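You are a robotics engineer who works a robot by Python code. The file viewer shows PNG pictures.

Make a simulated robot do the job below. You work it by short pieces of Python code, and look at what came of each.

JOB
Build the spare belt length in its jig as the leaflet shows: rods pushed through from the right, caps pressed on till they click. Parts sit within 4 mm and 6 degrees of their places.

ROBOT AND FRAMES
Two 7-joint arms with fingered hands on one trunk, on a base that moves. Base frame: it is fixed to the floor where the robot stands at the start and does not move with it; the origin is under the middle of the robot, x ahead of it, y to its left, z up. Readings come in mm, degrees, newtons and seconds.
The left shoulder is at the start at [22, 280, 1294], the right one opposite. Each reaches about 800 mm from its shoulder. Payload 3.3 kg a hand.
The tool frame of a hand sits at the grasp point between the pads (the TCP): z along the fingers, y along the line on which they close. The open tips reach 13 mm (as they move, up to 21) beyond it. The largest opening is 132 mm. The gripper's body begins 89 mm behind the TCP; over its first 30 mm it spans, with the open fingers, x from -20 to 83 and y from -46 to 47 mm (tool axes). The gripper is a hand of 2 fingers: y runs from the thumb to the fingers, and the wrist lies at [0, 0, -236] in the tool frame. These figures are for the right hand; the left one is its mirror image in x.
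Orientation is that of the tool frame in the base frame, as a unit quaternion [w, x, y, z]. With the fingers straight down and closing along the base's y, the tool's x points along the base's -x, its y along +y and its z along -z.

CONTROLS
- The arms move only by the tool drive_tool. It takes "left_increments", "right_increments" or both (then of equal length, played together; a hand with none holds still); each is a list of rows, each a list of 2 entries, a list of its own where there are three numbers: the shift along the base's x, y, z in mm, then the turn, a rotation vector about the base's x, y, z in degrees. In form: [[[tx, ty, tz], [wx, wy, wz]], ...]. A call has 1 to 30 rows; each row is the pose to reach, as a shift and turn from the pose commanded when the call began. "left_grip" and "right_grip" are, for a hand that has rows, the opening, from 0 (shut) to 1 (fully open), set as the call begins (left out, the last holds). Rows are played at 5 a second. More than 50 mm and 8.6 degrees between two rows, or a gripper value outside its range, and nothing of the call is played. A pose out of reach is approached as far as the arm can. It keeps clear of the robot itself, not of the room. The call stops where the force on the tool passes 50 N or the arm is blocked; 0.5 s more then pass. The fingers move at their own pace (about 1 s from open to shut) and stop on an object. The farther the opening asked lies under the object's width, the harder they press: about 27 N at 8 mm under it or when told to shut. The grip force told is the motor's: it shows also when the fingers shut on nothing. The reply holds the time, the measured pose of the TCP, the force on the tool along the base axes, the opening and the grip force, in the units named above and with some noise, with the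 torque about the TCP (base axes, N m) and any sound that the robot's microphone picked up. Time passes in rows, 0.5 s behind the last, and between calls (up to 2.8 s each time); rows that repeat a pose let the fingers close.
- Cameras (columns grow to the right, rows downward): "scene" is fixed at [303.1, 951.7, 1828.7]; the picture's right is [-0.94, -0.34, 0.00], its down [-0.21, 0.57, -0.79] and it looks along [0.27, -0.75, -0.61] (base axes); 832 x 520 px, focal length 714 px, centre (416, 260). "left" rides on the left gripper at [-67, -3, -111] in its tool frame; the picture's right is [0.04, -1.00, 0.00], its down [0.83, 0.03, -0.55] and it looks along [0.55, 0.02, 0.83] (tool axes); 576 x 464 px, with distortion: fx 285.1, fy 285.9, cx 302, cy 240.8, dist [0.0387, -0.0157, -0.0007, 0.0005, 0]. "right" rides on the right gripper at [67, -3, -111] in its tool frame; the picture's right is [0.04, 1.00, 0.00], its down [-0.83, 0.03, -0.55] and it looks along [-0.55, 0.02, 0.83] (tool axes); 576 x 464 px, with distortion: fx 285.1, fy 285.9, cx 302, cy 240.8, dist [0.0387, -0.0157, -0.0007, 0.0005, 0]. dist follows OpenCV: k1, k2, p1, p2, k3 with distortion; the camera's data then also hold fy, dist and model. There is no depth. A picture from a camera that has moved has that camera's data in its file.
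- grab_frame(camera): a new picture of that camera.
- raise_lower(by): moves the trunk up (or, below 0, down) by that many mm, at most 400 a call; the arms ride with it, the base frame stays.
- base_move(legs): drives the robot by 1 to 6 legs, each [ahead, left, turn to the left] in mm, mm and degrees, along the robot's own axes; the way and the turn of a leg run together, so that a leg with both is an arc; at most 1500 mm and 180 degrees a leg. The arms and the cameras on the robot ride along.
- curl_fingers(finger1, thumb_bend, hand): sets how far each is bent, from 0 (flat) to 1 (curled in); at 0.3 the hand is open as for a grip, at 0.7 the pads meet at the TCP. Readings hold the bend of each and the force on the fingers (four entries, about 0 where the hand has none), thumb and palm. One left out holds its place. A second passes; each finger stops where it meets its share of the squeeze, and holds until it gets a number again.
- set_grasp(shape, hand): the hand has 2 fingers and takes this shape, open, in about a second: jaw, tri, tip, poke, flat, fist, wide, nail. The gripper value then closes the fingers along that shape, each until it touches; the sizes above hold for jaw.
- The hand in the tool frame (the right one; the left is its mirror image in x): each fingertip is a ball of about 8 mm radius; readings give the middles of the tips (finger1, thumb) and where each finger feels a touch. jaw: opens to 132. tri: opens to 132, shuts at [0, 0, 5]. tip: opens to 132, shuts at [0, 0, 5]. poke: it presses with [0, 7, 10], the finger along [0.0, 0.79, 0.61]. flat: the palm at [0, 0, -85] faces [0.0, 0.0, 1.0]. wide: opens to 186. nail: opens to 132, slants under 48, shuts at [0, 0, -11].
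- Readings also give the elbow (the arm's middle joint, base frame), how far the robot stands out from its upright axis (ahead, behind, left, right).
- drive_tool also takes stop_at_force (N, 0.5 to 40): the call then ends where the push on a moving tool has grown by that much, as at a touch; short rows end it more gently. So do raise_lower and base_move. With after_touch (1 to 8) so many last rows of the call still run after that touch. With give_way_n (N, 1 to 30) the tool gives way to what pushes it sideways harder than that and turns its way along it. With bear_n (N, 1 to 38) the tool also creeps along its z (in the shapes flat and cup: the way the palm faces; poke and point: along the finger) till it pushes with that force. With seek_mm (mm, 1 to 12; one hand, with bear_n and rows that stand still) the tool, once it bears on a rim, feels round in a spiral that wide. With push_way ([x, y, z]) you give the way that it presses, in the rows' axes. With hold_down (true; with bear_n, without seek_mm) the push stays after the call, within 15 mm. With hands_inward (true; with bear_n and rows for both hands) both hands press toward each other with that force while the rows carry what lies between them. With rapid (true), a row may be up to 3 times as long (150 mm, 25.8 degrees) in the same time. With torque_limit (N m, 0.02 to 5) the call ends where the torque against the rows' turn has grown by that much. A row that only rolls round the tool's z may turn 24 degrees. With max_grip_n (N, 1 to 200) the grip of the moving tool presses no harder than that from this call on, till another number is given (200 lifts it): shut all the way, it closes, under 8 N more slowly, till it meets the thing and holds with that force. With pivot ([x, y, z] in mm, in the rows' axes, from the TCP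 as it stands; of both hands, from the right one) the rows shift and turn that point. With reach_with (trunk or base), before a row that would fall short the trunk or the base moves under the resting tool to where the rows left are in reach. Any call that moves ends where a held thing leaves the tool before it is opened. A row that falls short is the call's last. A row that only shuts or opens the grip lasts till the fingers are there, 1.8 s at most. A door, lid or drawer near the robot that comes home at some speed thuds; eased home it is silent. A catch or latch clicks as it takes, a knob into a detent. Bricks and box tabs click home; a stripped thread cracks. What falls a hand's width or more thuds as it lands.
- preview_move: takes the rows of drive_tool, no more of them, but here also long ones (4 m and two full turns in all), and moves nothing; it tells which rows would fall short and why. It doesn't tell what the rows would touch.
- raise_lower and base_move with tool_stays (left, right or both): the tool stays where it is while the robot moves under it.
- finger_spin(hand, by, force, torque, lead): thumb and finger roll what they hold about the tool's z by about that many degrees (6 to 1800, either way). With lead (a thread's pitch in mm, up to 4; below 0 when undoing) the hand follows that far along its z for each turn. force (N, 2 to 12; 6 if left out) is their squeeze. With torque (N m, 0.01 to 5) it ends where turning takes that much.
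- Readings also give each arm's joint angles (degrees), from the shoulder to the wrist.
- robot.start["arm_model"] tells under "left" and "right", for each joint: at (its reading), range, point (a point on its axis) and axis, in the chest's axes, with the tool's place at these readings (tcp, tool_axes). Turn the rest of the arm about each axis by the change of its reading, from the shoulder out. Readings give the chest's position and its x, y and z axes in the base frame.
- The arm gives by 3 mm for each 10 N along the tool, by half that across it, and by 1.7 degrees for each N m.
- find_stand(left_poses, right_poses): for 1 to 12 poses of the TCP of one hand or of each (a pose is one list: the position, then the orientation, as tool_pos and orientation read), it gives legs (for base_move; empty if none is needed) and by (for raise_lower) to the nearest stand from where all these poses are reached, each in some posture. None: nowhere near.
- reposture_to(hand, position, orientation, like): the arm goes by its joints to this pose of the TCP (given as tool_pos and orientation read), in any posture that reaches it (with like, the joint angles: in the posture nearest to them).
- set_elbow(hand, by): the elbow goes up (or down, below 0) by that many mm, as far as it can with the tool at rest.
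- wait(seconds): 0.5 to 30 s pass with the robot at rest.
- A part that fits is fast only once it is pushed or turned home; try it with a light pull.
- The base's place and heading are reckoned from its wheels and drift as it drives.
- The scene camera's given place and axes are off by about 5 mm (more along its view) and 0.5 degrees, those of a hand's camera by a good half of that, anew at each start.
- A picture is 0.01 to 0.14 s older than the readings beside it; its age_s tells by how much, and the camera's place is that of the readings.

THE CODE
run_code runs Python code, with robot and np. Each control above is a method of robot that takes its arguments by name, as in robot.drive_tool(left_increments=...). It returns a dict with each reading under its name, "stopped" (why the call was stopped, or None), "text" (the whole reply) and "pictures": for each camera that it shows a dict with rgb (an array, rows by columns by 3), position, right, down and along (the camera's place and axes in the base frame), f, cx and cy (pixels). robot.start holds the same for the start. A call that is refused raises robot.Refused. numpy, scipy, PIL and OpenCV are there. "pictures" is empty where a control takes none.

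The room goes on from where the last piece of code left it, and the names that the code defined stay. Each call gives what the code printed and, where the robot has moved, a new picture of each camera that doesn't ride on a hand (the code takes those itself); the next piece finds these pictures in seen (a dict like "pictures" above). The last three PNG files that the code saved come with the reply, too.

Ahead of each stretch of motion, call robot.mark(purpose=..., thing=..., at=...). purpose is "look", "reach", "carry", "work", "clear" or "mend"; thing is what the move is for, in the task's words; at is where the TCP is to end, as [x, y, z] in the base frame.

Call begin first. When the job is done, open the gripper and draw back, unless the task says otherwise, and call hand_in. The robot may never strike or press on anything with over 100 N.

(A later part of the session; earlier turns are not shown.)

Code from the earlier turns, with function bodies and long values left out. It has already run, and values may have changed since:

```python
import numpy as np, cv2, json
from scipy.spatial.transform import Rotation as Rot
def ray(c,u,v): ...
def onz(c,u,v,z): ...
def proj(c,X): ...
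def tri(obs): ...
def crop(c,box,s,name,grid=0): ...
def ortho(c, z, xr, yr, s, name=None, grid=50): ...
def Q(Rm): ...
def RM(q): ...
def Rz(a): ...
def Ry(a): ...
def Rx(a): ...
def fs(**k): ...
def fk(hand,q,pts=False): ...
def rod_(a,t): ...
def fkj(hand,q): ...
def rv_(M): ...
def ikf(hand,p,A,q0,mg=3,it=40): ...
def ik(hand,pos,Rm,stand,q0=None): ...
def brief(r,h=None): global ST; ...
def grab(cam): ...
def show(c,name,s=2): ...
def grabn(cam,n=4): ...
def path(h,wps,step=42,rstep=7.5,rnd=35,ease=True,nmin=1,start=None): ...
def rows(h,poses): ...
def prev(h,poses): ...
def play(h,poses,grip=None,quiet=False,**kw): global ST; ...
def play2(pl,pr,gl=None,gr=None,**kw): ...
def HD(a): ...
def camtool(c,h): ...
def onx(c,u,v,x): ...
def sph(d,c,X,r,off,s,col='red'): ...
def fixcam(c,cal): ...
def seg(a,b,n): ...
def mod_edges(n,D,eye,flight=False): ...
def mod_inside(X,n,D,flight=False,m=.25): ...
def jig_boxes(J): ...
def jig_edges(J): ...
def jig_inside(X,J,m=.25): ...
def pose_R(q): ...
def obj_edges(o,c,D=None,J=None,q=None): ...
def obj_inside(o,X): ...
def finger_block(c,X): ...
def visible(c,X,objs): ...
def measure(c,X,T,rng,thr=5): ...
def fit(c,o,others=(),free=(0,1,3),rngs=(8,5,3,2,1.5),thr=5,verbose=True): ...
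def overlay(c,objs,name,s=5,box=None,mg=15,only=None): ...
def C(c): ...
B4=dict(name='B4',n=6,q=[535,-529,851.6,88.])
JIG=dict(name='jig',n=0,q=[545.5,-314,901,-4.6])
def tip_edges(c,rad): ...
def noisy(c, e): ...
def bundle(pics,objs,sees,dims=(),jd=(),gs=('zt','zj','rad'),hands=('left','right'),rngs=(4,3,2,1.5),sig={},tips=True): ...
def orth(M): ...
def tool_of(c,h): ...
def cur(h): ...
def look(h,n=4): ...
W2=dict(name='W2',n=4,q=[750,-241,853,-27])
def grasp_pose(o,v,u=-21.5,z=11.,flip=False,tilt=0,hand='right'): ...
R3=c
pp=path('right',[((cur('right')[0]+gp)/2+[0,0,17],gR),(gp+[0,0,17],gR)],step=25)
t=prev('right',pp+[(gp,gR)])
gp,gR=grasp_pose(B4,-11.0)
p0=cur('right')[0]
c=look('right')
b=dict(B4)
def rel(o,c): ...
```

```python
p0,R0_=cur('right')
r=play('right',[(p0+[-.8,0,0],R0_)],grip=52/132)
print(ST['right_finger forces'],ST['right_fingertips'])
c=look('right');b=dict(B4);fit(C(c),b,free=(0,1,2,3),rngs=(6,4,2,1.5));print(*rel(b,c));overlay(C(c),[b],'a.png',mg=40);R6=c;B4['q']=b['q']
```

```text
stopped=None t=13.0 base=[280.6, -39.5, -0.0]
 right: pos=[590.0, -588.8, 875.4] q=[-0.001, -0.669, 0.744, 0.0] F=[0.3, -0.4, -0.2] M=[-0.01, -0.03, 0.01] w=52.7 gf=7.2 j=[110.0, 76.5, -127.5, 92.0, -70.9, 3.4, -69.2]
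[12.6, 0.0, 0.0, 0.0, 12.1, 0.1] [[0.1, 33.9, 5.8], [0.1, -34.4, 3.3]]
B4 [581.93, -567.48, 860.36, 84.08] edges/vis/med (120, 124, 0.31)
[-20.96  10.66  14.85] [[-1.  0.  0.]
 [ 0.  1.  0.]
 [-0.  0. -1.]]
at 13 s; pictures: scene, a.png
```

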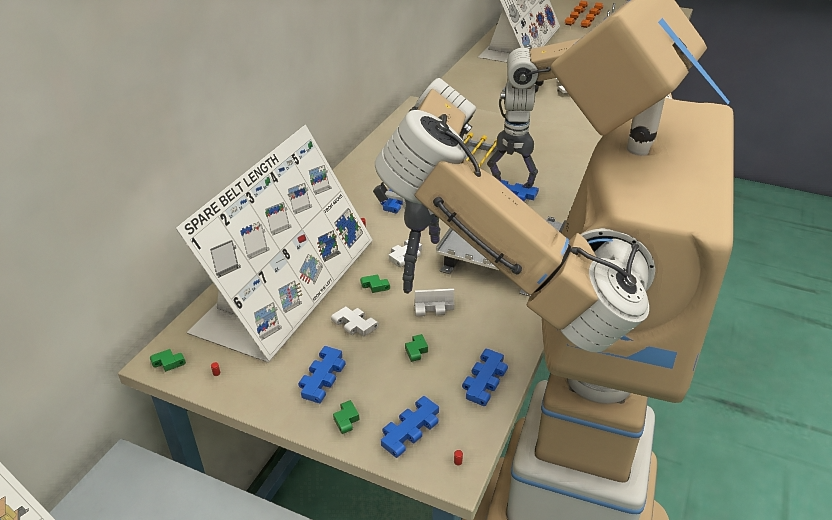

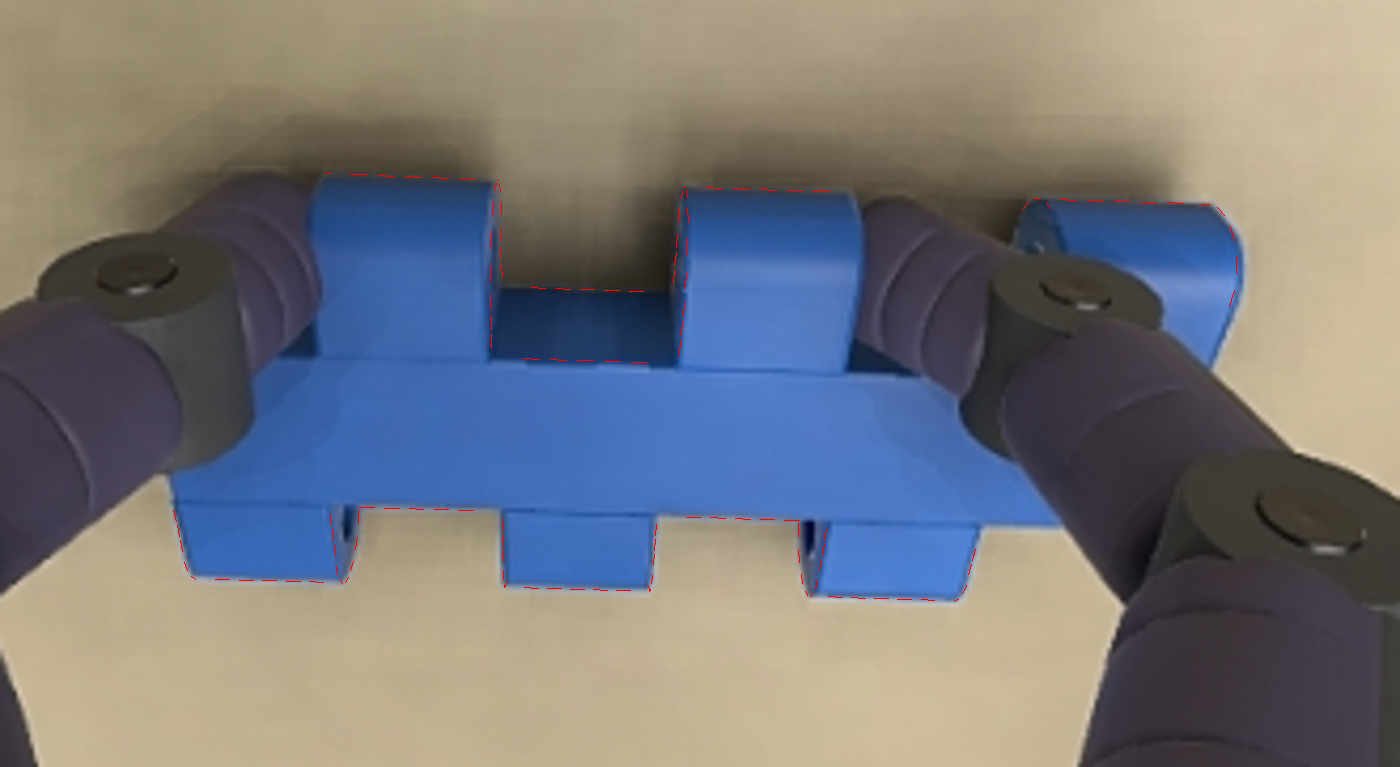

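```python
def jpose(row,k0,n,J=None):
    J=JIG if J is None else J
    q=J['q'];p=np.array(q[:3])+Rz(q[3])@np.array([(3-row)*40.,(4.5-(k0+(n-1)/2))*20.,0]);return np.r_[p,q[3]]
def tool_for(q,rl):
    A=pose_R(q)@rl[1].T;return np.array(q[:3])-A@rl[0],A
rl=rel(B4,R6);tq=jpose(1,0,6);tp,tR=tool_for(tq,rl);print(tq,tp)
p0,R0_=cur('right')
pp=path('right',[(p0+[0,0,35],R0_),(p0+[10,70,80],HD(62)),(tp+[0,0,24],tR)],rnd=40,step=40)
t=prev('right',pp);print(len(pp),t)
if 'every row' in t:
    robot.mark(purpose='carry',thing='blue belt module to the far row',at=tp.tolist())
    play('right',pp);print(ST['right_finger forces'],ST['right_fingertips'])
    c=look('right');R7=c;p,Rm,_=c['tool']
    def from_rel(rl,c):
        p,Rm,_=c['tool'];A=Rm@rl[1];e=Rot.from_matrix(A).as_euler('ZXY',degrees=True);return np.r_[p+Rm@rl[0],e]
    b=dict(B4);b['q']=from_rel(rl,c);print(b['q']);fit(C(c),b,free=(0,1,2,3,4,5),rngs=(8,6,4,2,1.5));print(*rel(b,c))
    j=dict(JIG);fit(C(c),j,[b],free=(0,1,3),rngs=(6,4,2,1.5))
    overlay(C(c),[b,j],'a.png',box=(0,0,576,464))
```

```text
[ 628.56 -277.56  908.02   -4.77] [ 606.82 -286.44  922.91]
14 every row is in reach
right fingertips at the last pose, as now bent (base frame): [[610.0, -251.0, 943.0], [604.0, -319.0, 944.0]]
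stopped=None t=16.3 base=[280.6, -39.5, -0.0]
 right: pos=[606.9, -284.4, 946.2] q=[-0.004, 0.046, 0.999, -0.001] F=[0.3, -0.9, -0.8] M=[-0.01, 0.01, 0.01] w=53.6 gf=6.0 j=[111.5, 35.5, -113.4, 123.5, -71.9, 8.2, 91.0]
[6.5, 0.0, 0.0, 0.0, 5.6, 0.1] [[-0.1, 34.8, 4.8], [0.0, -34.6, 5.5]]
[ 629.21 -276.29  930.55   -5.09   -0.29    0.5 ]
B4 [628.46, -276.26, 929.62, -5.08, -0.23, 2.06] edges/vis/med (73, 123, 0.26)
[-20.23  10.62  15.79] [[-1.    0.   -0.03]
 [ 0.    1.   -0.  ]
 [ 0.03 -0.   -1.  ]]
jig [546.3, -309.93, 908.02, -4.78] edges/vis/med (92, 112, 0.4)
at 16 s; pictures: scene, a.png
```

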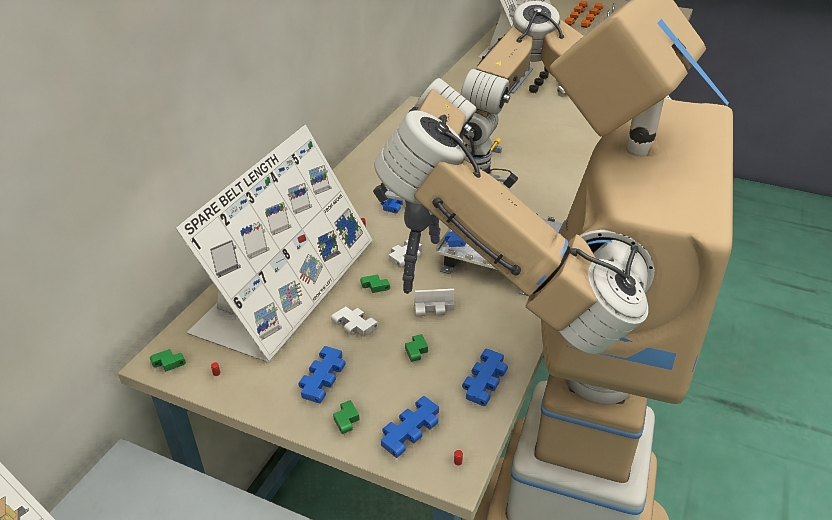

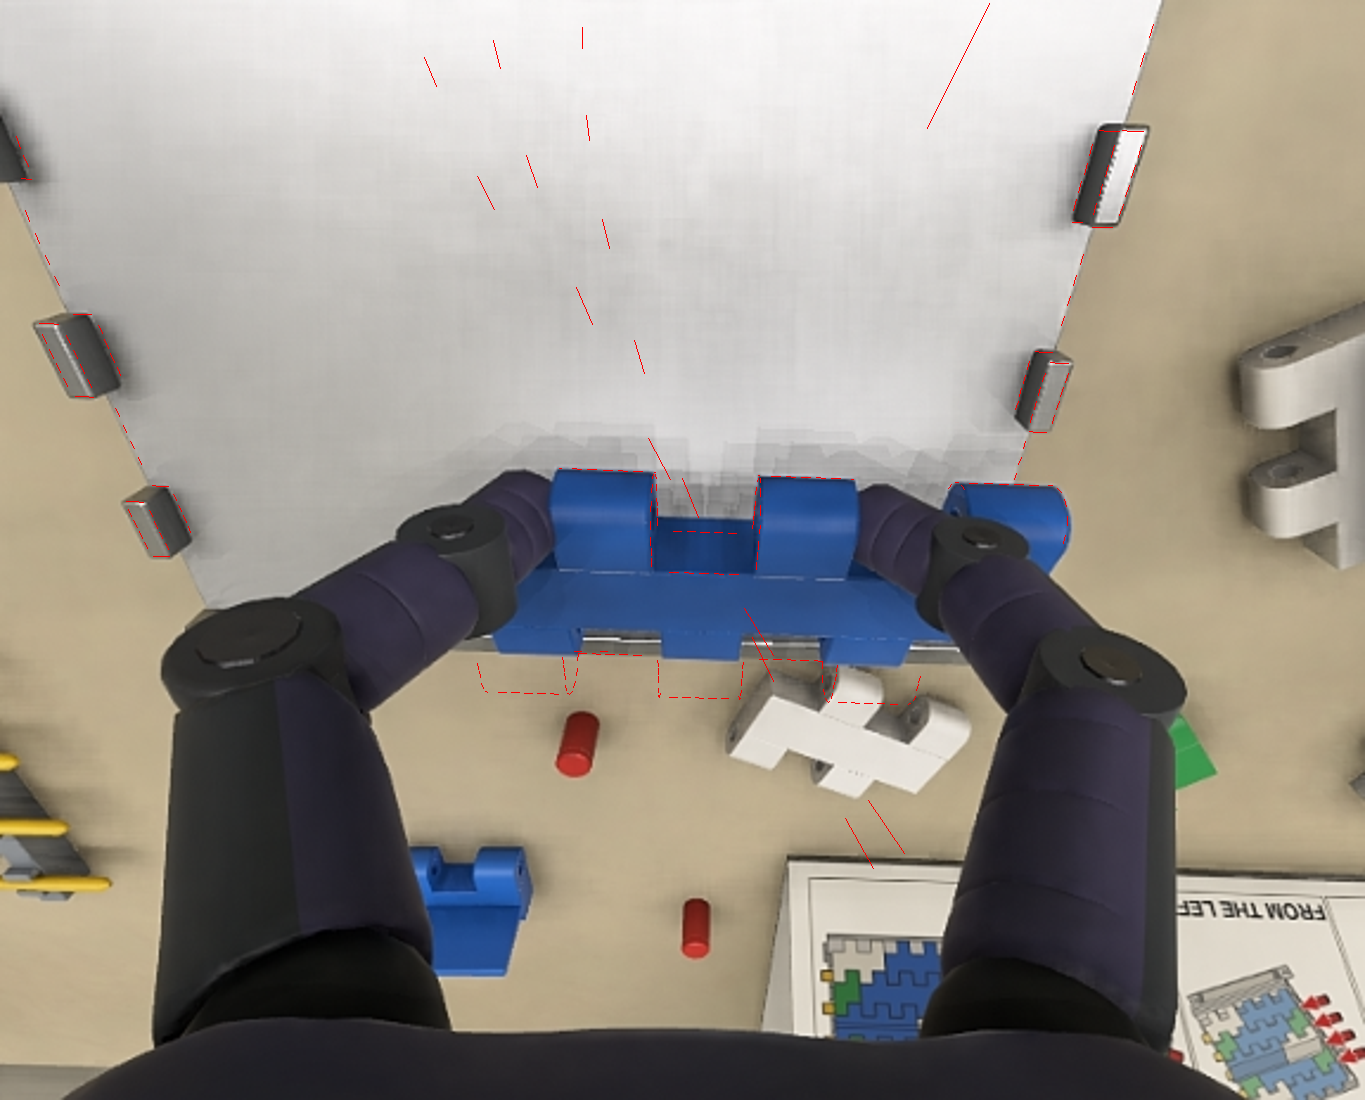

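```python
_vis0=visible
def visible(c,X,objs):
    D=X-c['position'];z=D@c['along']
    return _vis0(c,X,objs)&(np.linalg.norm(D,axis=1)<1.75*z)
def pitched(q,a,u=-20.,z=9.):
    Rm=pose_R(q);piv=np.array(q[:3])+Rm@[u,0,z];A=Rm@Ry(a)
    return np.r_[piv-A@[u,0,z],Rot.from_matrix(A).as_euler('ZXY',degrees=True)]
def fit_held(c,o,rl,angs=(0,6,12,18,24,30),others=(),u=-20.,verbose=True):
    best=None
    for a in angs:
        b=dict(o);b['q']=pitched(from_rel(rl,c),a,u);b['fit']=(0,1,9);fit(C(c),b,others,free=(0,1,2,3,4,5),rngs=(6,4,2,1.5),verbose=False)
        sc=b['fit'][0]/b['fit'][1]
        if best is None or sc>best[0]:best=(sc,b)
        if sc>.93:break
    b=best[1]
    if verbose:print('held',np.round(b['q'],2).tolist(),b['fit'])
    return b
c=look('right');b=fit_held(c,B4,rl);overlay(C(c),[b],'a.png',mg=40);print(rel(b,c))
```

```text
held [624.95, -275.96, 924.72, -5.07, -0.11, 18.61] (113, 120, 0.23)
(array([-16.76,  10.63,  20.72]), array([[-0.95,  0.  , -0.31],
       [ 0.  ,  1.  , -0.  ],
       [ 0.31, -0.  , -0.95]]))
at 16 s; pictures: a.png
```

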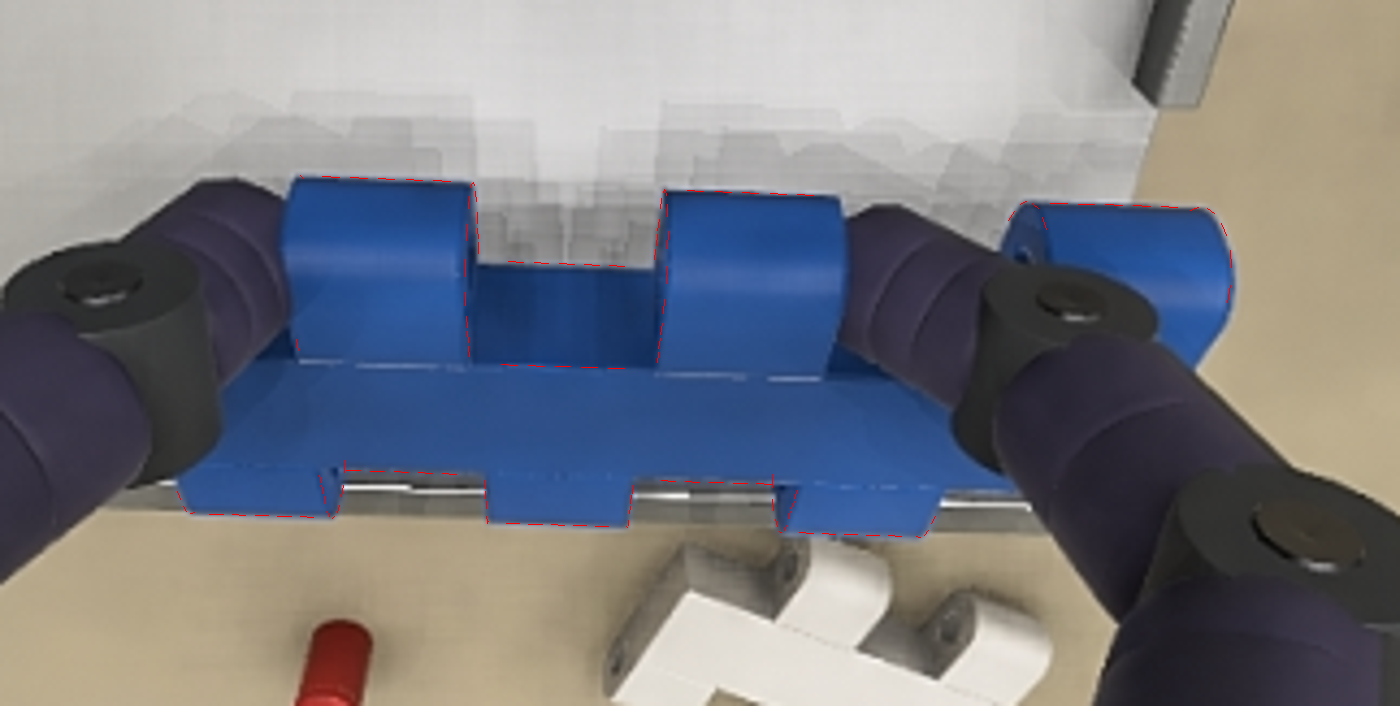

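```python
def leveled(b,u=-20.,z=8.):
    Rm=pose_R(b['q']);piv=np.array(b['q'][:3])+Rm@[u,0,z];yaw=b['q'][3]
    A=Rz(yaw)@Rx(b['q'][4]);return dict(b,q=np.r_[piv-A@[u,0,z],yaw,b['q'][4],0.])
j=dict(JIG);fit(C(c),j,[b],free=(0,1,2,3),rngs=(4,2,1.5));overlay(C(c),[b,j],'b.png',box=(0,0,576,330))
rl2=rel(leveled(b),c);print(rl2[0])
j2=dict(JIG);fit(C(c),j2,[b],free=(0,1,3),rngs=(4,2,1.5))
for jj in (j,j2): print(tool_for(jpose(1,0,6,jj),rl2)[0]-cur('right')[0])
```

```text
jig [545.75, -310.15, 908.84, -4.54] edges/vis/med (104, 106, 0.37)
[-20.29  10.62  14.72]
jig [546.31, -309.96, 908.02, -4.78] edges/vis/med (101, 106, 0.44)
[  0.21  -0.57 -21.87]
[  0.87  -0.64 -22.69]
at 16 s; pictures: b.png
```

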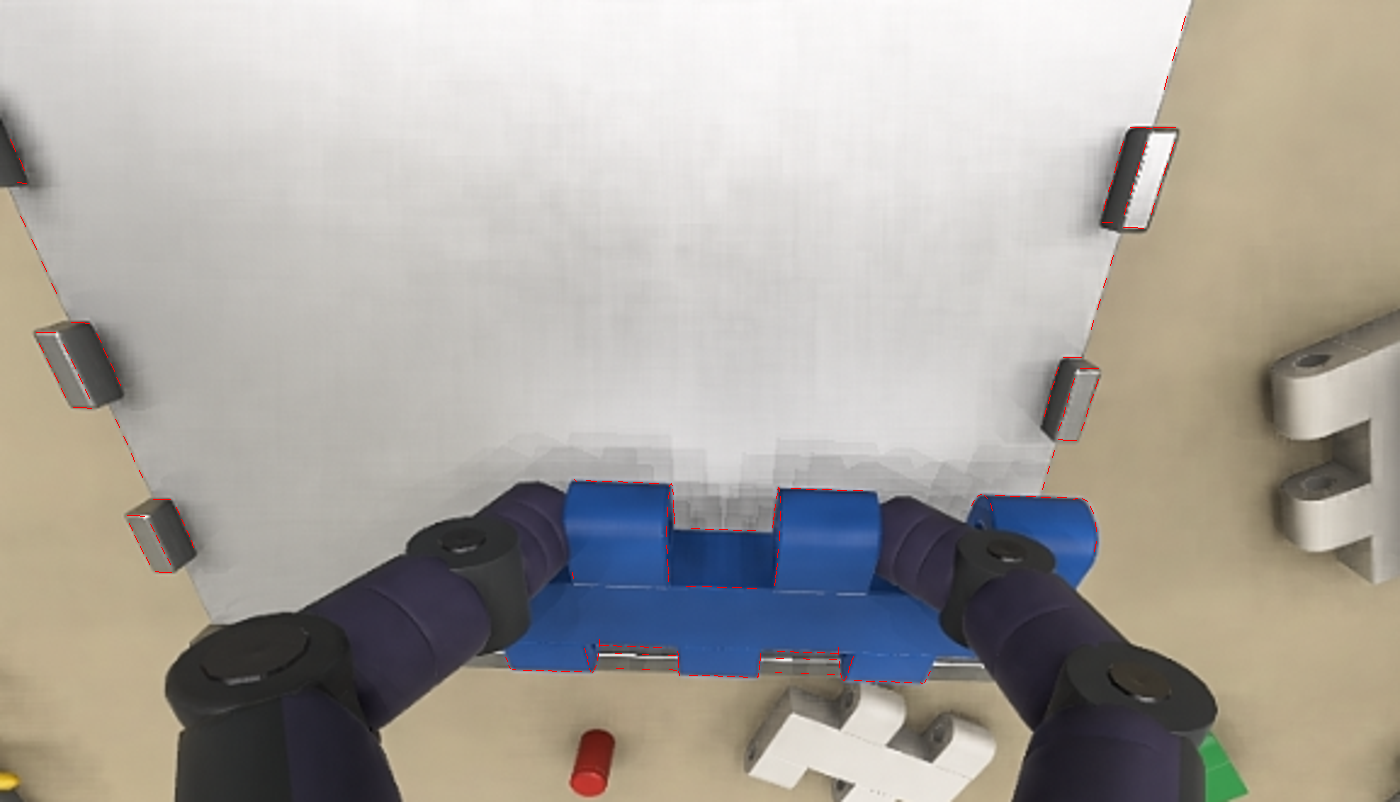

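```python
jm=dict(JIG,q=np.array([545.9,-310.1,908.6,-4.68]))
tp,tR=tool_for(jpose(1,0,6,jm),rl2);p0,R0_=cur('right');print(tp-p0)
r=play('right',[(tp+[0,0,dz],tR) for dz in (17,12,7,3,0,-.8)],stop_at_force=4)
print(cur('right')[0]-tp)
c=look('right');R8=c;b=fit_held(c,B4,rl2,angs=(0,6,12),others=[jm]);j=dict(jm);fit(C(c),j,[b],free=(0,1,2,3),rngs=(4,2,1.5))
def injig(b,j):
    d=Rz(-j['q'][3])@(np.array(b['q'][:3])-j['q'][:3]);return np.r_[d,b['q'][3]-j['q'][3],b['q'][4:]]
print(injig(b,j));overlay(C(c),[b,j],'a.png',box=(0,0,576,330))
```

```text
[  0.42  -0.67 -22.11]
stopped=None t=18.0 base=[280.6, -39.5, -0.0]
 right: pos=[606.8, -287.2, 926.3] q=[-0.002, 0.041, 0.999, 0.001] F=[0.4, 0.3, -0.5] M=[-0.02, 0.01, 0.02] w=53.3 gf=4.9 j=[108.4, 35.7, -114.5, 123.3, -70.5, 4.1, 90.0]
[-1.1  -0.92  2.92]
held [627.83, -278.08, 911.67, -4.68, 0.12, 2.16] (118, 121, 0.24)
jig [546.53, -310.86, 910.26, -4.57] edges/vis/med (98, 100, 0.35)
[78.44 39.15  1.41 -0.11  0.12  2.16]
at 18 s; pictures: scene, a.png
```

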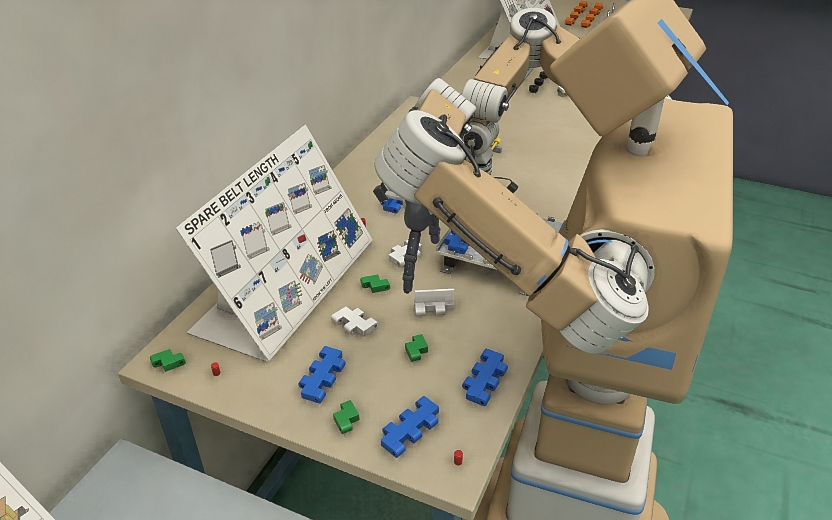

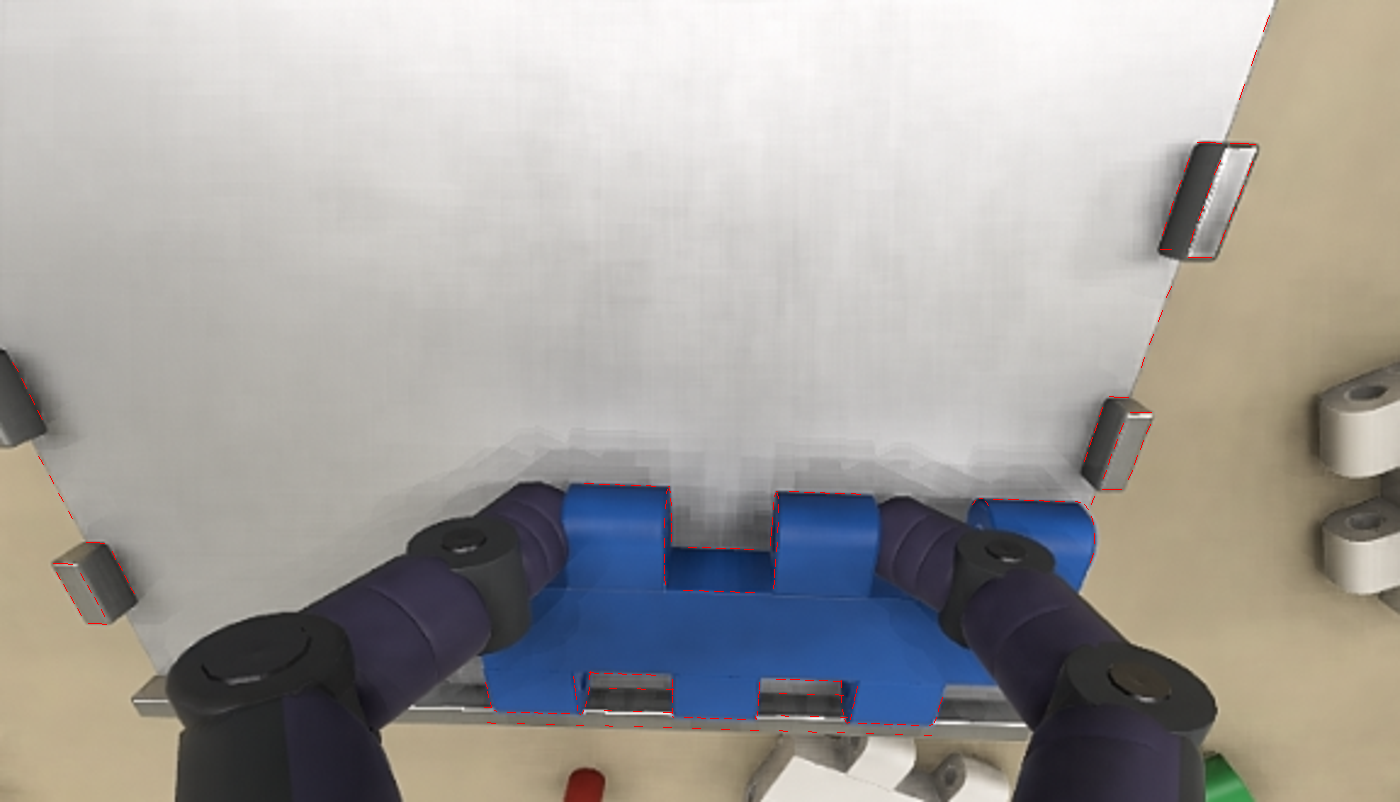

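```python
c2=look('right');print(c2['tool'][0]-c['tool'][0]);b=fit_held(c2,B4,rel(b,c),angs=(0,),others=[jm]);fit(C(c2),j,[b],free=(0,1,2,3),rngs=(4,2,1.5));print(injig(b,j))
```

```text
[0. 0. 0.]
held [627.78, -278.08, 911.71, -4.67, 0.16, 2.25] (118, 121, 0.26)
jig [546.97, -310.86, 910.14, -4.69] edges/vis/med (97, 100, 0.36)
[77.86 39.28  1.57  0.03  0.16  2.25]
at 18 s; pictures: none, as the robot has not moved
```

```python
p0,R0_=cur('right');d=Rz(-4.7)@np.array([2.4,.8,-2.4])
r=play('right',[(p0+d*.6,R0_),(p0+d,R0_)],stop_at_force=4)
c=look('right');R9=c;b=fit_held(c,B4,rel(b,c2),angs=(0,),others=[jm]);fit(C(c),j,[b],free=(0,1,2,3),rngs=(4,2,1.5));print(injig(b,j));overlay(C(c),[b,j],'a.png',box=(150,150,530,330))
```

```text
stopped=stopped in row 2 (right hand): the force on the tool changed by as much as was asked; the commanded pose now lies on the row's line, as far along as the tool got t=19.3 base=[280.6, -39.4, -0.0]
 right: pos=[608.9, -285.3, 925.1] q=[-0.002, 0.041, 0.999, 0.001] F=[0.4, 0.3, -0.9] M=[-0.02, 0.0, -0.01] w=53.2 gf=4.8 j=[108.0, 35.6, -114.6, 122.6, -70.4, 4.0, 89.4]
held [630.18, -277.72, 908.7, -4.75, -0.16, 0.26] (121, 124, 0.23)
jig [546.77, -310.65, 908.29, -4.69] edges/vis/med (95, 98, 0.38)
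[80.44 39.65  0.41 -0.06 -0.16  0.26]
at 19 s; pictures: scene, a.png
```

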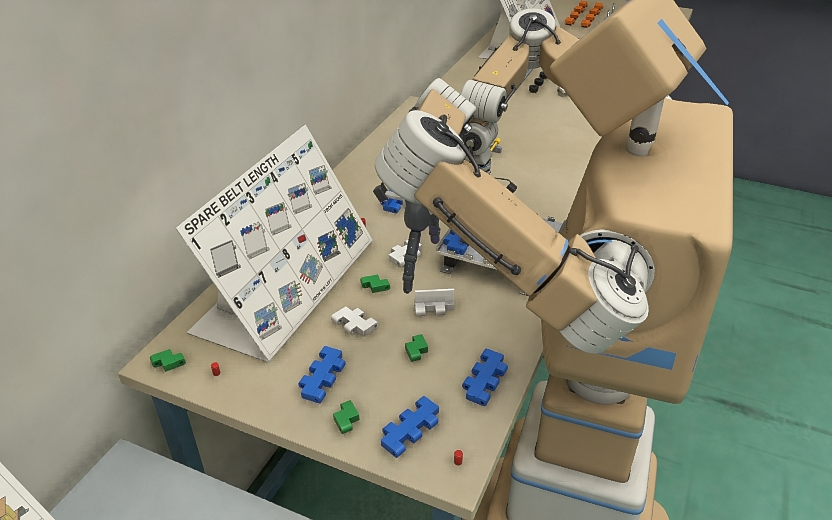

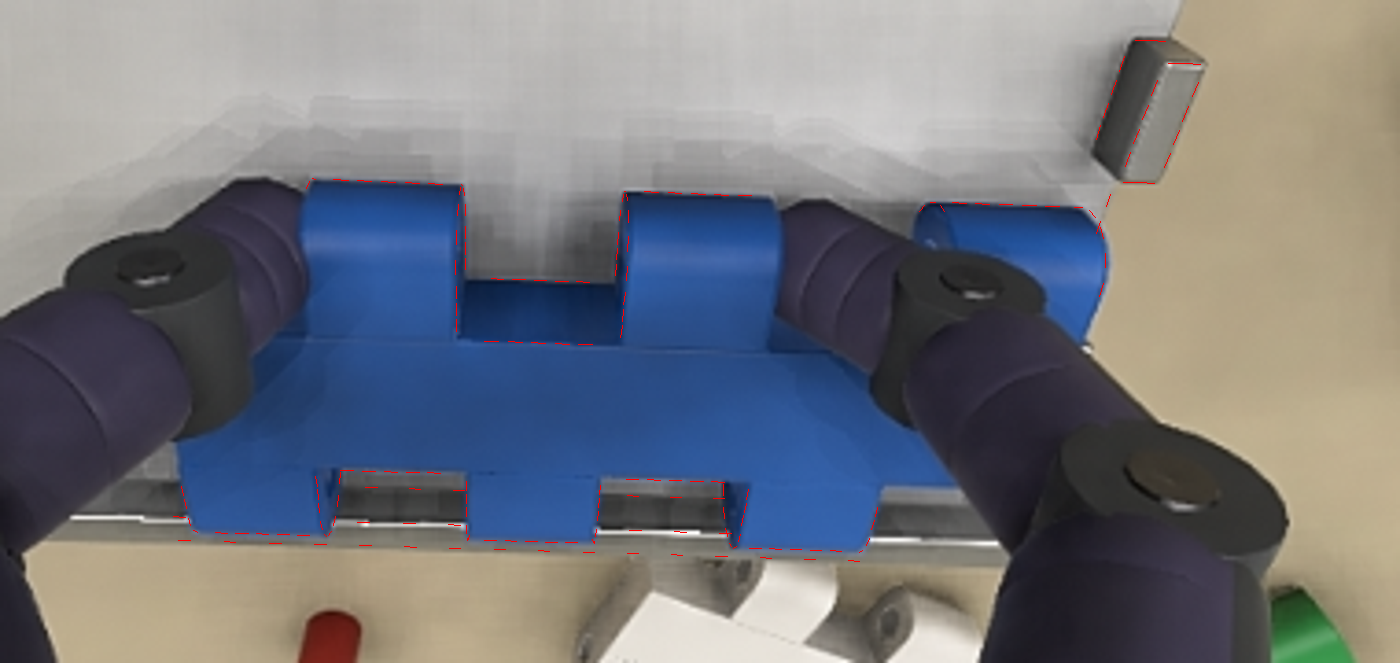

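```python
def hold(h):return [cur(h)]
JIG['q']=np.array([546.5,-310.5,908.6,-4.69])
PL={}   # placed modules, in jig coordinates
PL['B4']=dict(name='B4',n=6,uv=np.array([80.4,39.7,0.]))
p0,R0_=cur('right')
robot.mark(purpose='clear',thing='blue belt module',at=(p0+[0,0,25]).tolist())
play('right',hold('right'),grip=61/132)
w=dict(W2);fit(C(R7),w,rngs=(5,3,2,1.5));W2['q']=w['q']
gp,gR=grasp_pose(W2,9.5,z=10.5)
p0,R0_=cur('right')
pp=[(p0+[0,0,5],R0_)]+path('right',[(p0+[0,0,35],R0_),((p0+gp)/2+[20,0,55],HD(-18)),(gp+[0,0,24],gR)],start=(p0+[0,0,5],R0_),rnd=25,step=32)
t=prev('right',pp+[(gp,gR)]);print(len(pp),t,[np.round(x[0]) for x in pp])
```

```text
stopped=None t=20.4 base=[280.6, -39.5, -0.0]
 right: pos=[608.1, -285.7, 925.1] q=[-0.002, 0.041, 0.999, 0.002] F=[-0.5, -1.8, 0.6] M=[0.07, -0.01, 0.03] w=59.3 gf=0.0 j=[108.0, 35.5, -114.6, 122.4, -70.4, 4.0, 89.3]
W2 [745.35, -238.21, 859.3, -28.1] edges/vis/med (114, 122, 0.16)
8 every row is in reach
right fingertips at the last pose, as now bent (base frame): [[748.0, -187.0, 871.0], [712.0, -254.0, 871.0]] [array([ 609., -286.,  928.]), array([ 609., -286.,  945.]), array([ 632., -276.,  957.]), array([ 660., -265.,  955.]), array([ 688., -252.,  950.]), array([ 707., -239.,  931.]), array([ 724., -225.,  909.]), array([ 731., -219.,  899.])]
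at 20 s; pictures: scene
```

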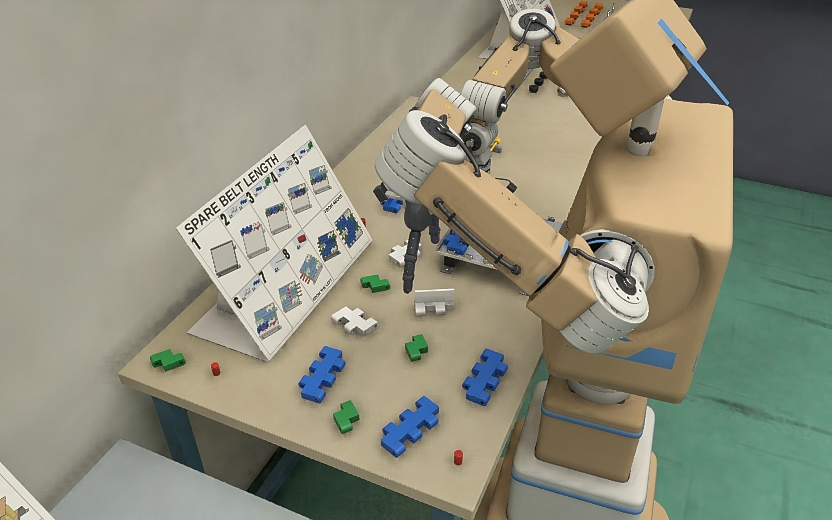

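```python
print(ST['right_finger forces'],ST['right_fingertips'])
c=look('right');b=dict(b);fit(C(c),b,[jm],free=(0,1,2,3,4,5),rngs=(6,4,2,1.5));fit(C(c),j,[b],free=(0,1,2,3),rngs=(4,2,1.5));print(injig(b,j),rel(b,c)[0]);overlay(C(c),[b,j],'a.png',box=(150,150,530,330))
```

```text
[3.4, 0.0, 0.0, 0.0, 0.1, 0.1] [[0.3, 36.1, 5.3], [-0.4, -39.8, 5.0]]
B4 [630.34, -276.49, 908.25, -4.67, -0.03, -0.68] edges/vis/med (126, 133, 0.21)
jig [546.88, -310.74, 908.29, -4.62] edges/vis/med (94, 98, 0.37)
[80.43 40.86 -0.04 -0.05 -0.03 -0.68] [-20.41  10.74  14.58]
at 20 s; pictures: a.png
```

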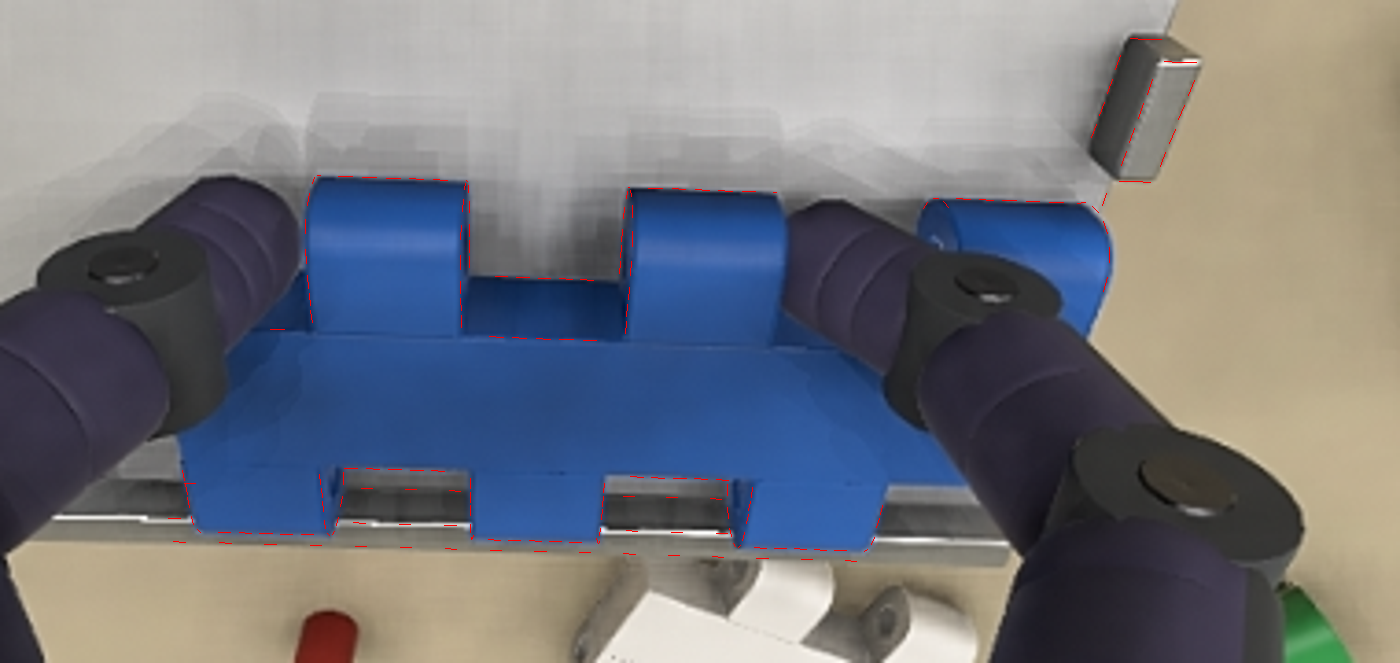

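```python
p0,R0_=cur('right')
r=play('right',[(p0+[0,0,dz],R0_) for dz in (2.5,5.5,10,18,30)])
c=look('right');b=dict(b);fit(C(c),b,[jm],free=(0,1,2,3,4,5),rngs=(6,4,2,1.5));fit(C(c),j,[b],free=(0,1,2,3),rngs=(4,2,1.5));print(injig(b,j),rel(b,c)[0]);overlay(C(c),[b,j],'a.png',box=(0,0,576,400));R10=c
```

```text
stopped=None t=21.9 base=[280.6, -39.4, -0.0]
 right: pos=[608.8, -285.3, 953.8] q=[-0.002, 0.041, 0.999, 0.002] F=[0.0, -0.4, 0.3] M=[0.01, 0.0, 0.04] w=61.1 gf=0.0 j=[113.6, 35.6, -114.1, 123.8, -71.1, 9.4, 90.5]
B4 [630.96, -276.95, 909.72, -4.75, -0.05, 0.06] edges/vis/med (162, 162, 0.21)
jig [547.21, -311.16, 909.69, -4.58] edges/vis/med (121, 124, 0.39)
[80.75 40.78  0.03 -0.17 -0.05  0.06] [-19.19   9.92  44.17]
at 22 s; pictures: scene, a.png
```

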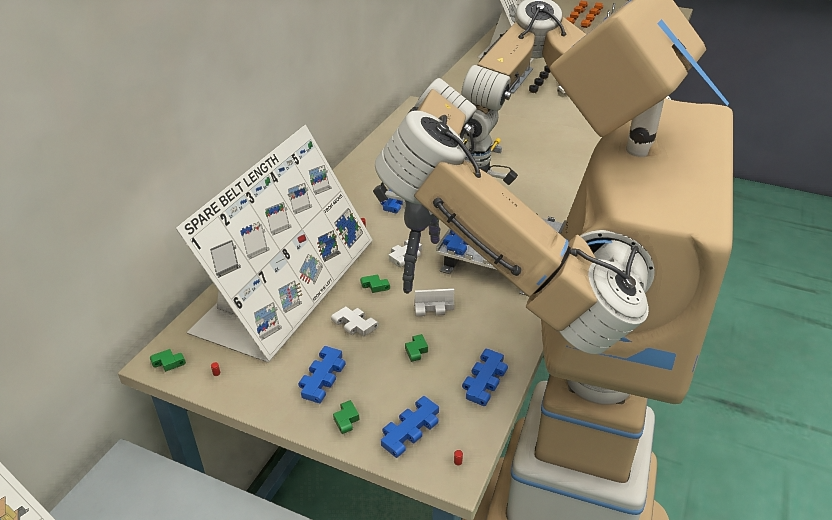

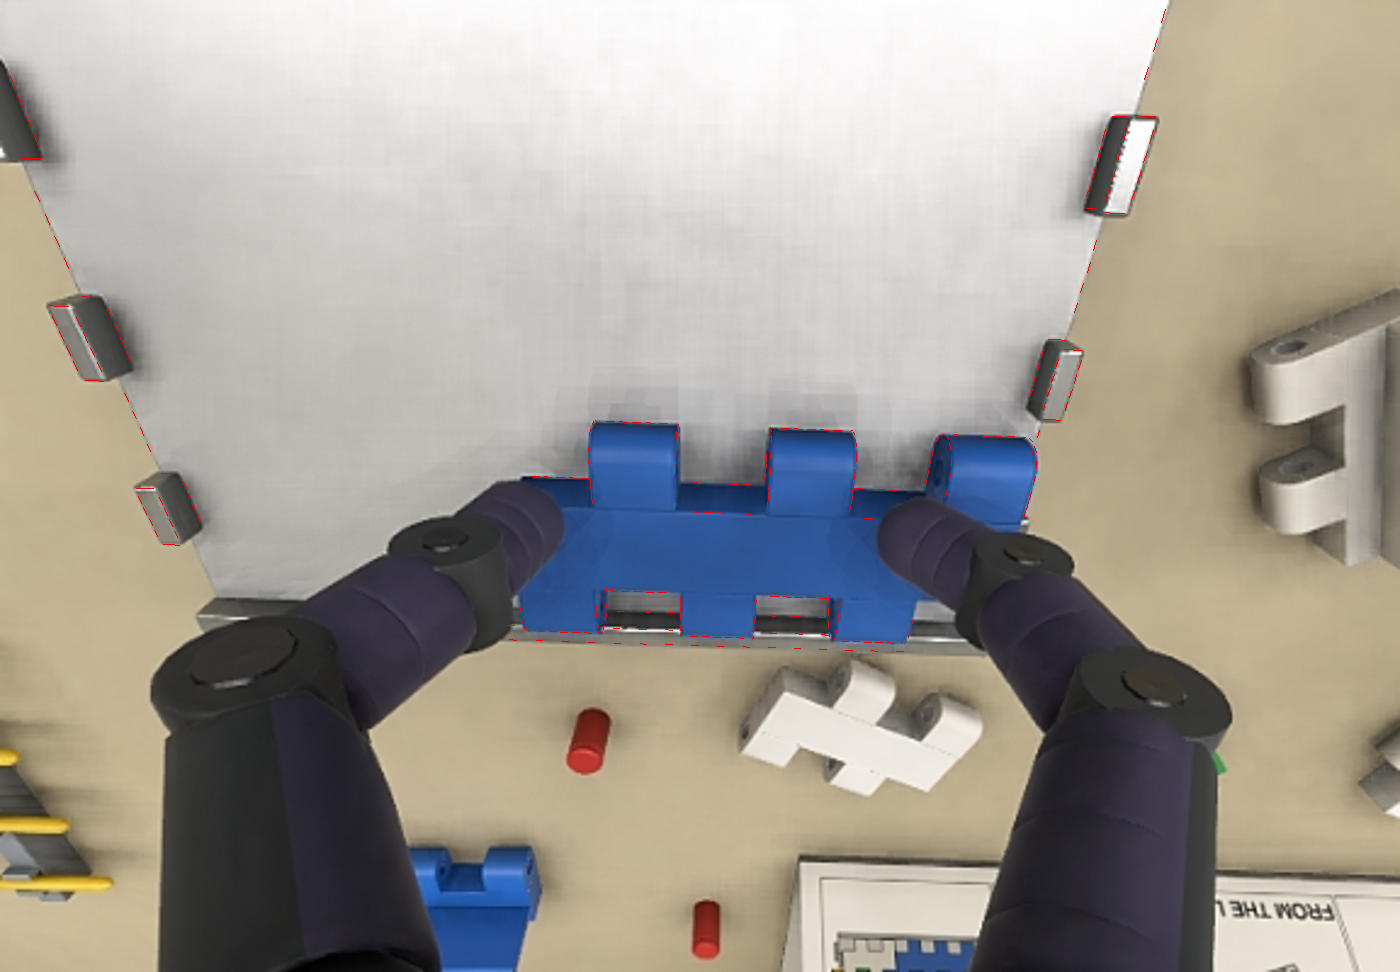

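```python
PL['B4']['uv']=np.array([80.7,40.8,-.15])
w=dict(W2);fit(C(R10),w,rngs=(5,3,2,1.5));W2['q']=w['q']
gp,gR=grasp_pose(W2,10,u=-21,z=10.5);p0,R0_=cur('right')
pp=path('right',[(np.array([700,-240,952.]),HD(-24)),(gp+[0,0,22],gR)],rnd=30,step=36)
print([np.round(x[0]) for x in pp])
robot.mark(purpose='reach',thing='white belt module',at=gp.tolist())
play('right',pp,grip=68/132)
c=look('right');R11=c;w=dict(W2);fit(C(c),w,rngs=(8,5,3,2));fit(C(c),w,free=(0,1,2,3),rngs=(3,2,1.5));overlay(C(c),[w],'a.png',box=(0,0,576,464))
print(grasp_pose(w,10,u=-21,z=10.5)[0]-cur('right')[0])
```

```text
W2 [747.54, -239.31, 859.3, -28.17] edges/vis/med (120, 127, 0.15)
[array([ 627., -277.,  954.]), array([ 656., -262.,  953.]), array([ 685., -247.,  951.]), array([ 710., -234.,  935.]), array([ 727., -225.,  909.]), array([ 734., -220.,  897.])]
stopped=None t=23.5 base=[280.6, -39.5, -0.0]
 right: pos=[732.0, -218.8, 897.1] q=[-0.002, 0.243, 0.97, 0.002] F=[0.2, 0.4, 0.1] M=[0.01, 0.01, -0.02] w=67.5 gf=0.2 j=[101.0, 12.6, -117.7, 77.7, -66.8, 14.9, 93.9]
W2 [749.25, -238.81, 859.3, -28.44] edges/vis/med (112, 121, 0.32)
W2 [748.62, -238.43, 860.62, -28.3] edges/vis/med (110, 121, 0.19)
[  1.71  -0.53 -22.49]
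at 23 s; pictures: scene, a.png
```

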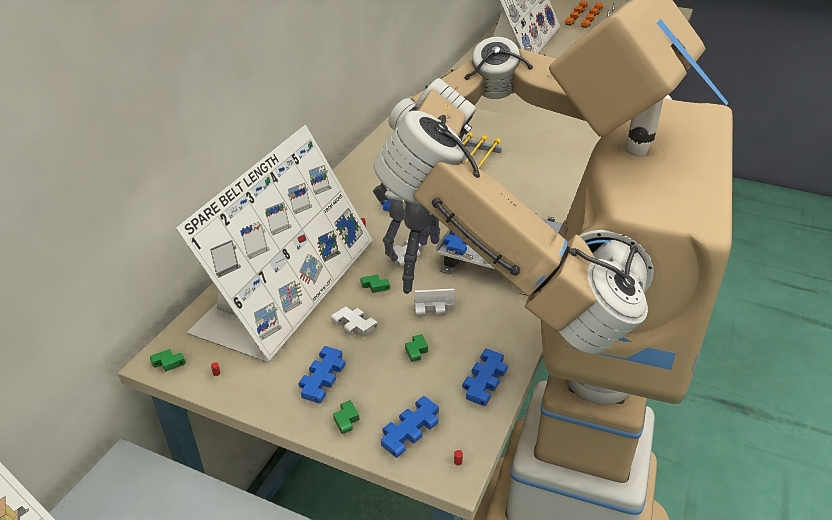

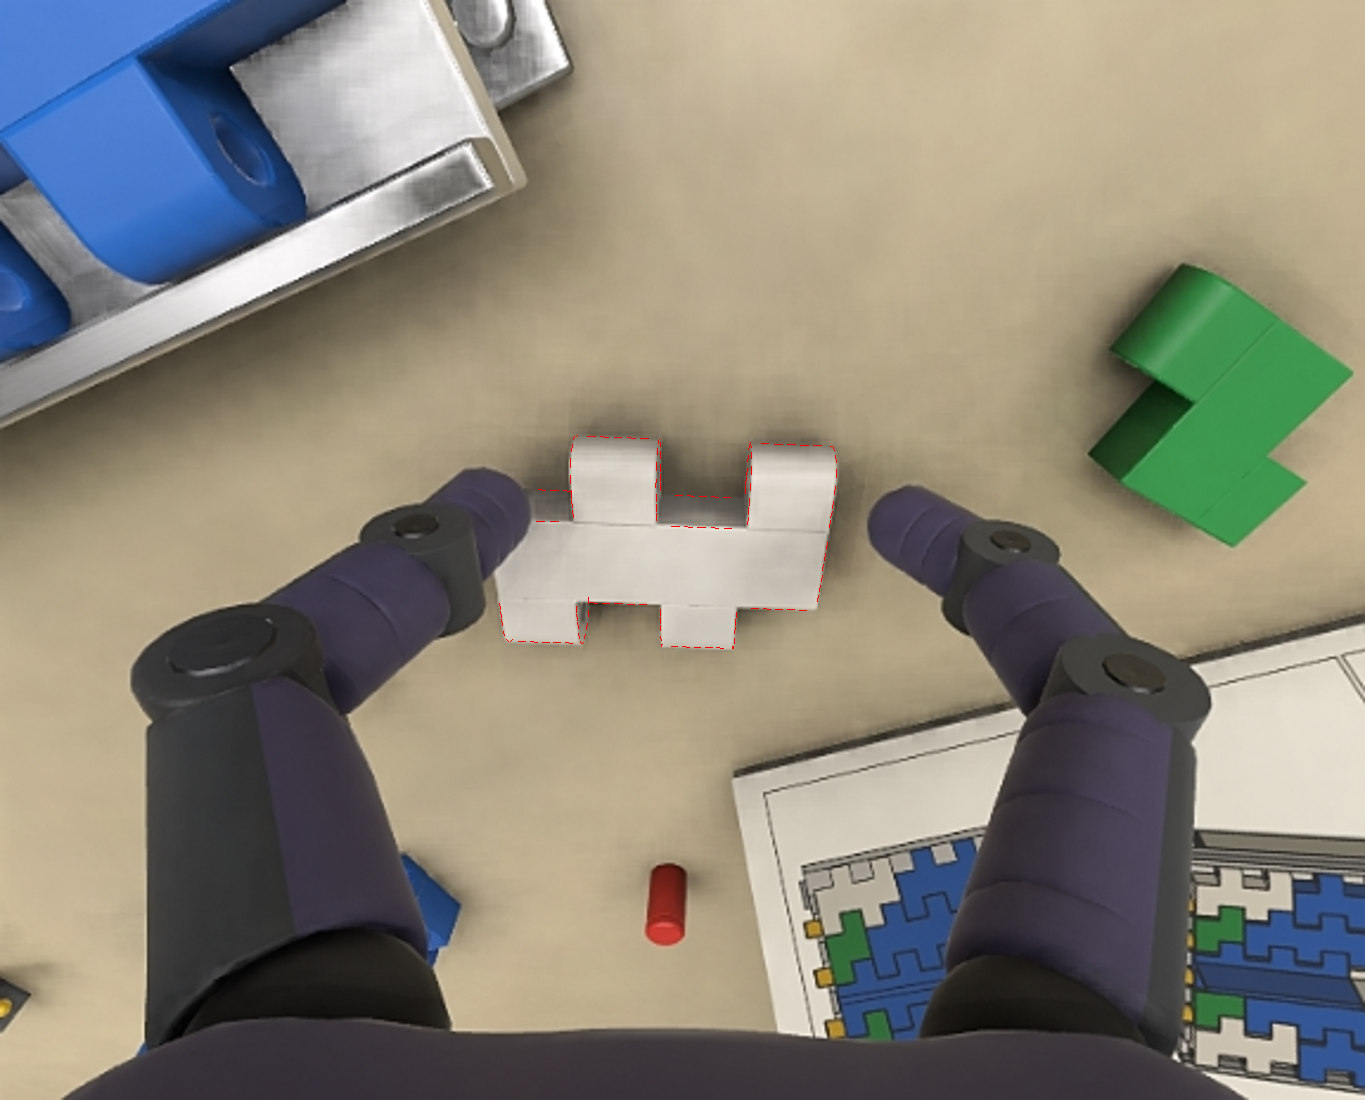

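```python
def take(h,o,gp,gR,close,guard=5,**kw):
    p0,_=cur(h);d=p0-gp
    mid=[gp+np.array([0,0,d[2]*f])+np.array([d[0],d[1],0])*g for f,g in((.72,.2),(.45,0),(.2,0))]
    r=play(h,[(x,gR) for x in mid]+[(gp,gR)],stop_at_force=guard)
    if r['stopped']:return None
    play(h,hold(h),grip=close/132,**kw);print(ST[h+'_finger forces'],ST[h+'_fingertips'])
    c=look(h);b=dict(o);b['q']=np.array(b['q'][:4]);fit(C(c),b,free=(0,1,2,3),rngs=(8,6,4,2,1.5));rl=rel(b,c);print('in hand',rl[0]);return b,c,rl
G4=dict(name='G4',n=2,q=[768,-117,860.5,38.]);fit(C(R11),G4,rngs=(14,9,5,3,2));overlay(C(R11),[G4],'b.png')
W2['q']=w['q'];gp,gR=grasp_pose(W2,10,u=-21,z=10.5)
b,c,rl=take('right',W2,gp,gR,46);overlay(C(c),[b],'a.png',mg=40)
```

```text
G4 [771.24, -114.14, 860.5, 35.94] edges/vis/med (74, 74, 0.18)
stopped=None t=25.5 base=[280.6, -39.5, -0.0]
 right: pos=[732.8, -221.1, 873.2] q=[0.001, 0.247, 0.969, 0.0] F=[-1.1, 0.0, 0.5] M=[0.09, -0.01, -0.03] w=68.5 gf=0.0 j=[97.9, 12.1, -118.6, 75.8, -65.1, 12.8, 93.5]
stopped=None t=26.6 base=[280.6, -39.5, -0.0]
 right: pos=[732.7, -221.4, 872.7] q=[0.001, 0.247, 0.969, -0.001] F=[0.6, -0.3, -0.1] M=[0.01, 0.0, 0.02] w=51.9 gf=21.7 j=[97.9, 12.0, -118.7, 75.7, -65.1, 12.8, 93.5]
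[27.3, 0.1, 0.0, 0.0, 23.7, 0.1] [[-0.2, 34.0, 3.7], [-0.2, -32.8, 4.2]]
W2 [746.2, -241.37, 859.93, -27.86] edges/vis/med (92, 97, 0.22)
in hand [-21.12  -9.66  13.51]
at 27 s; pictures: scene, b.png, a.png
```

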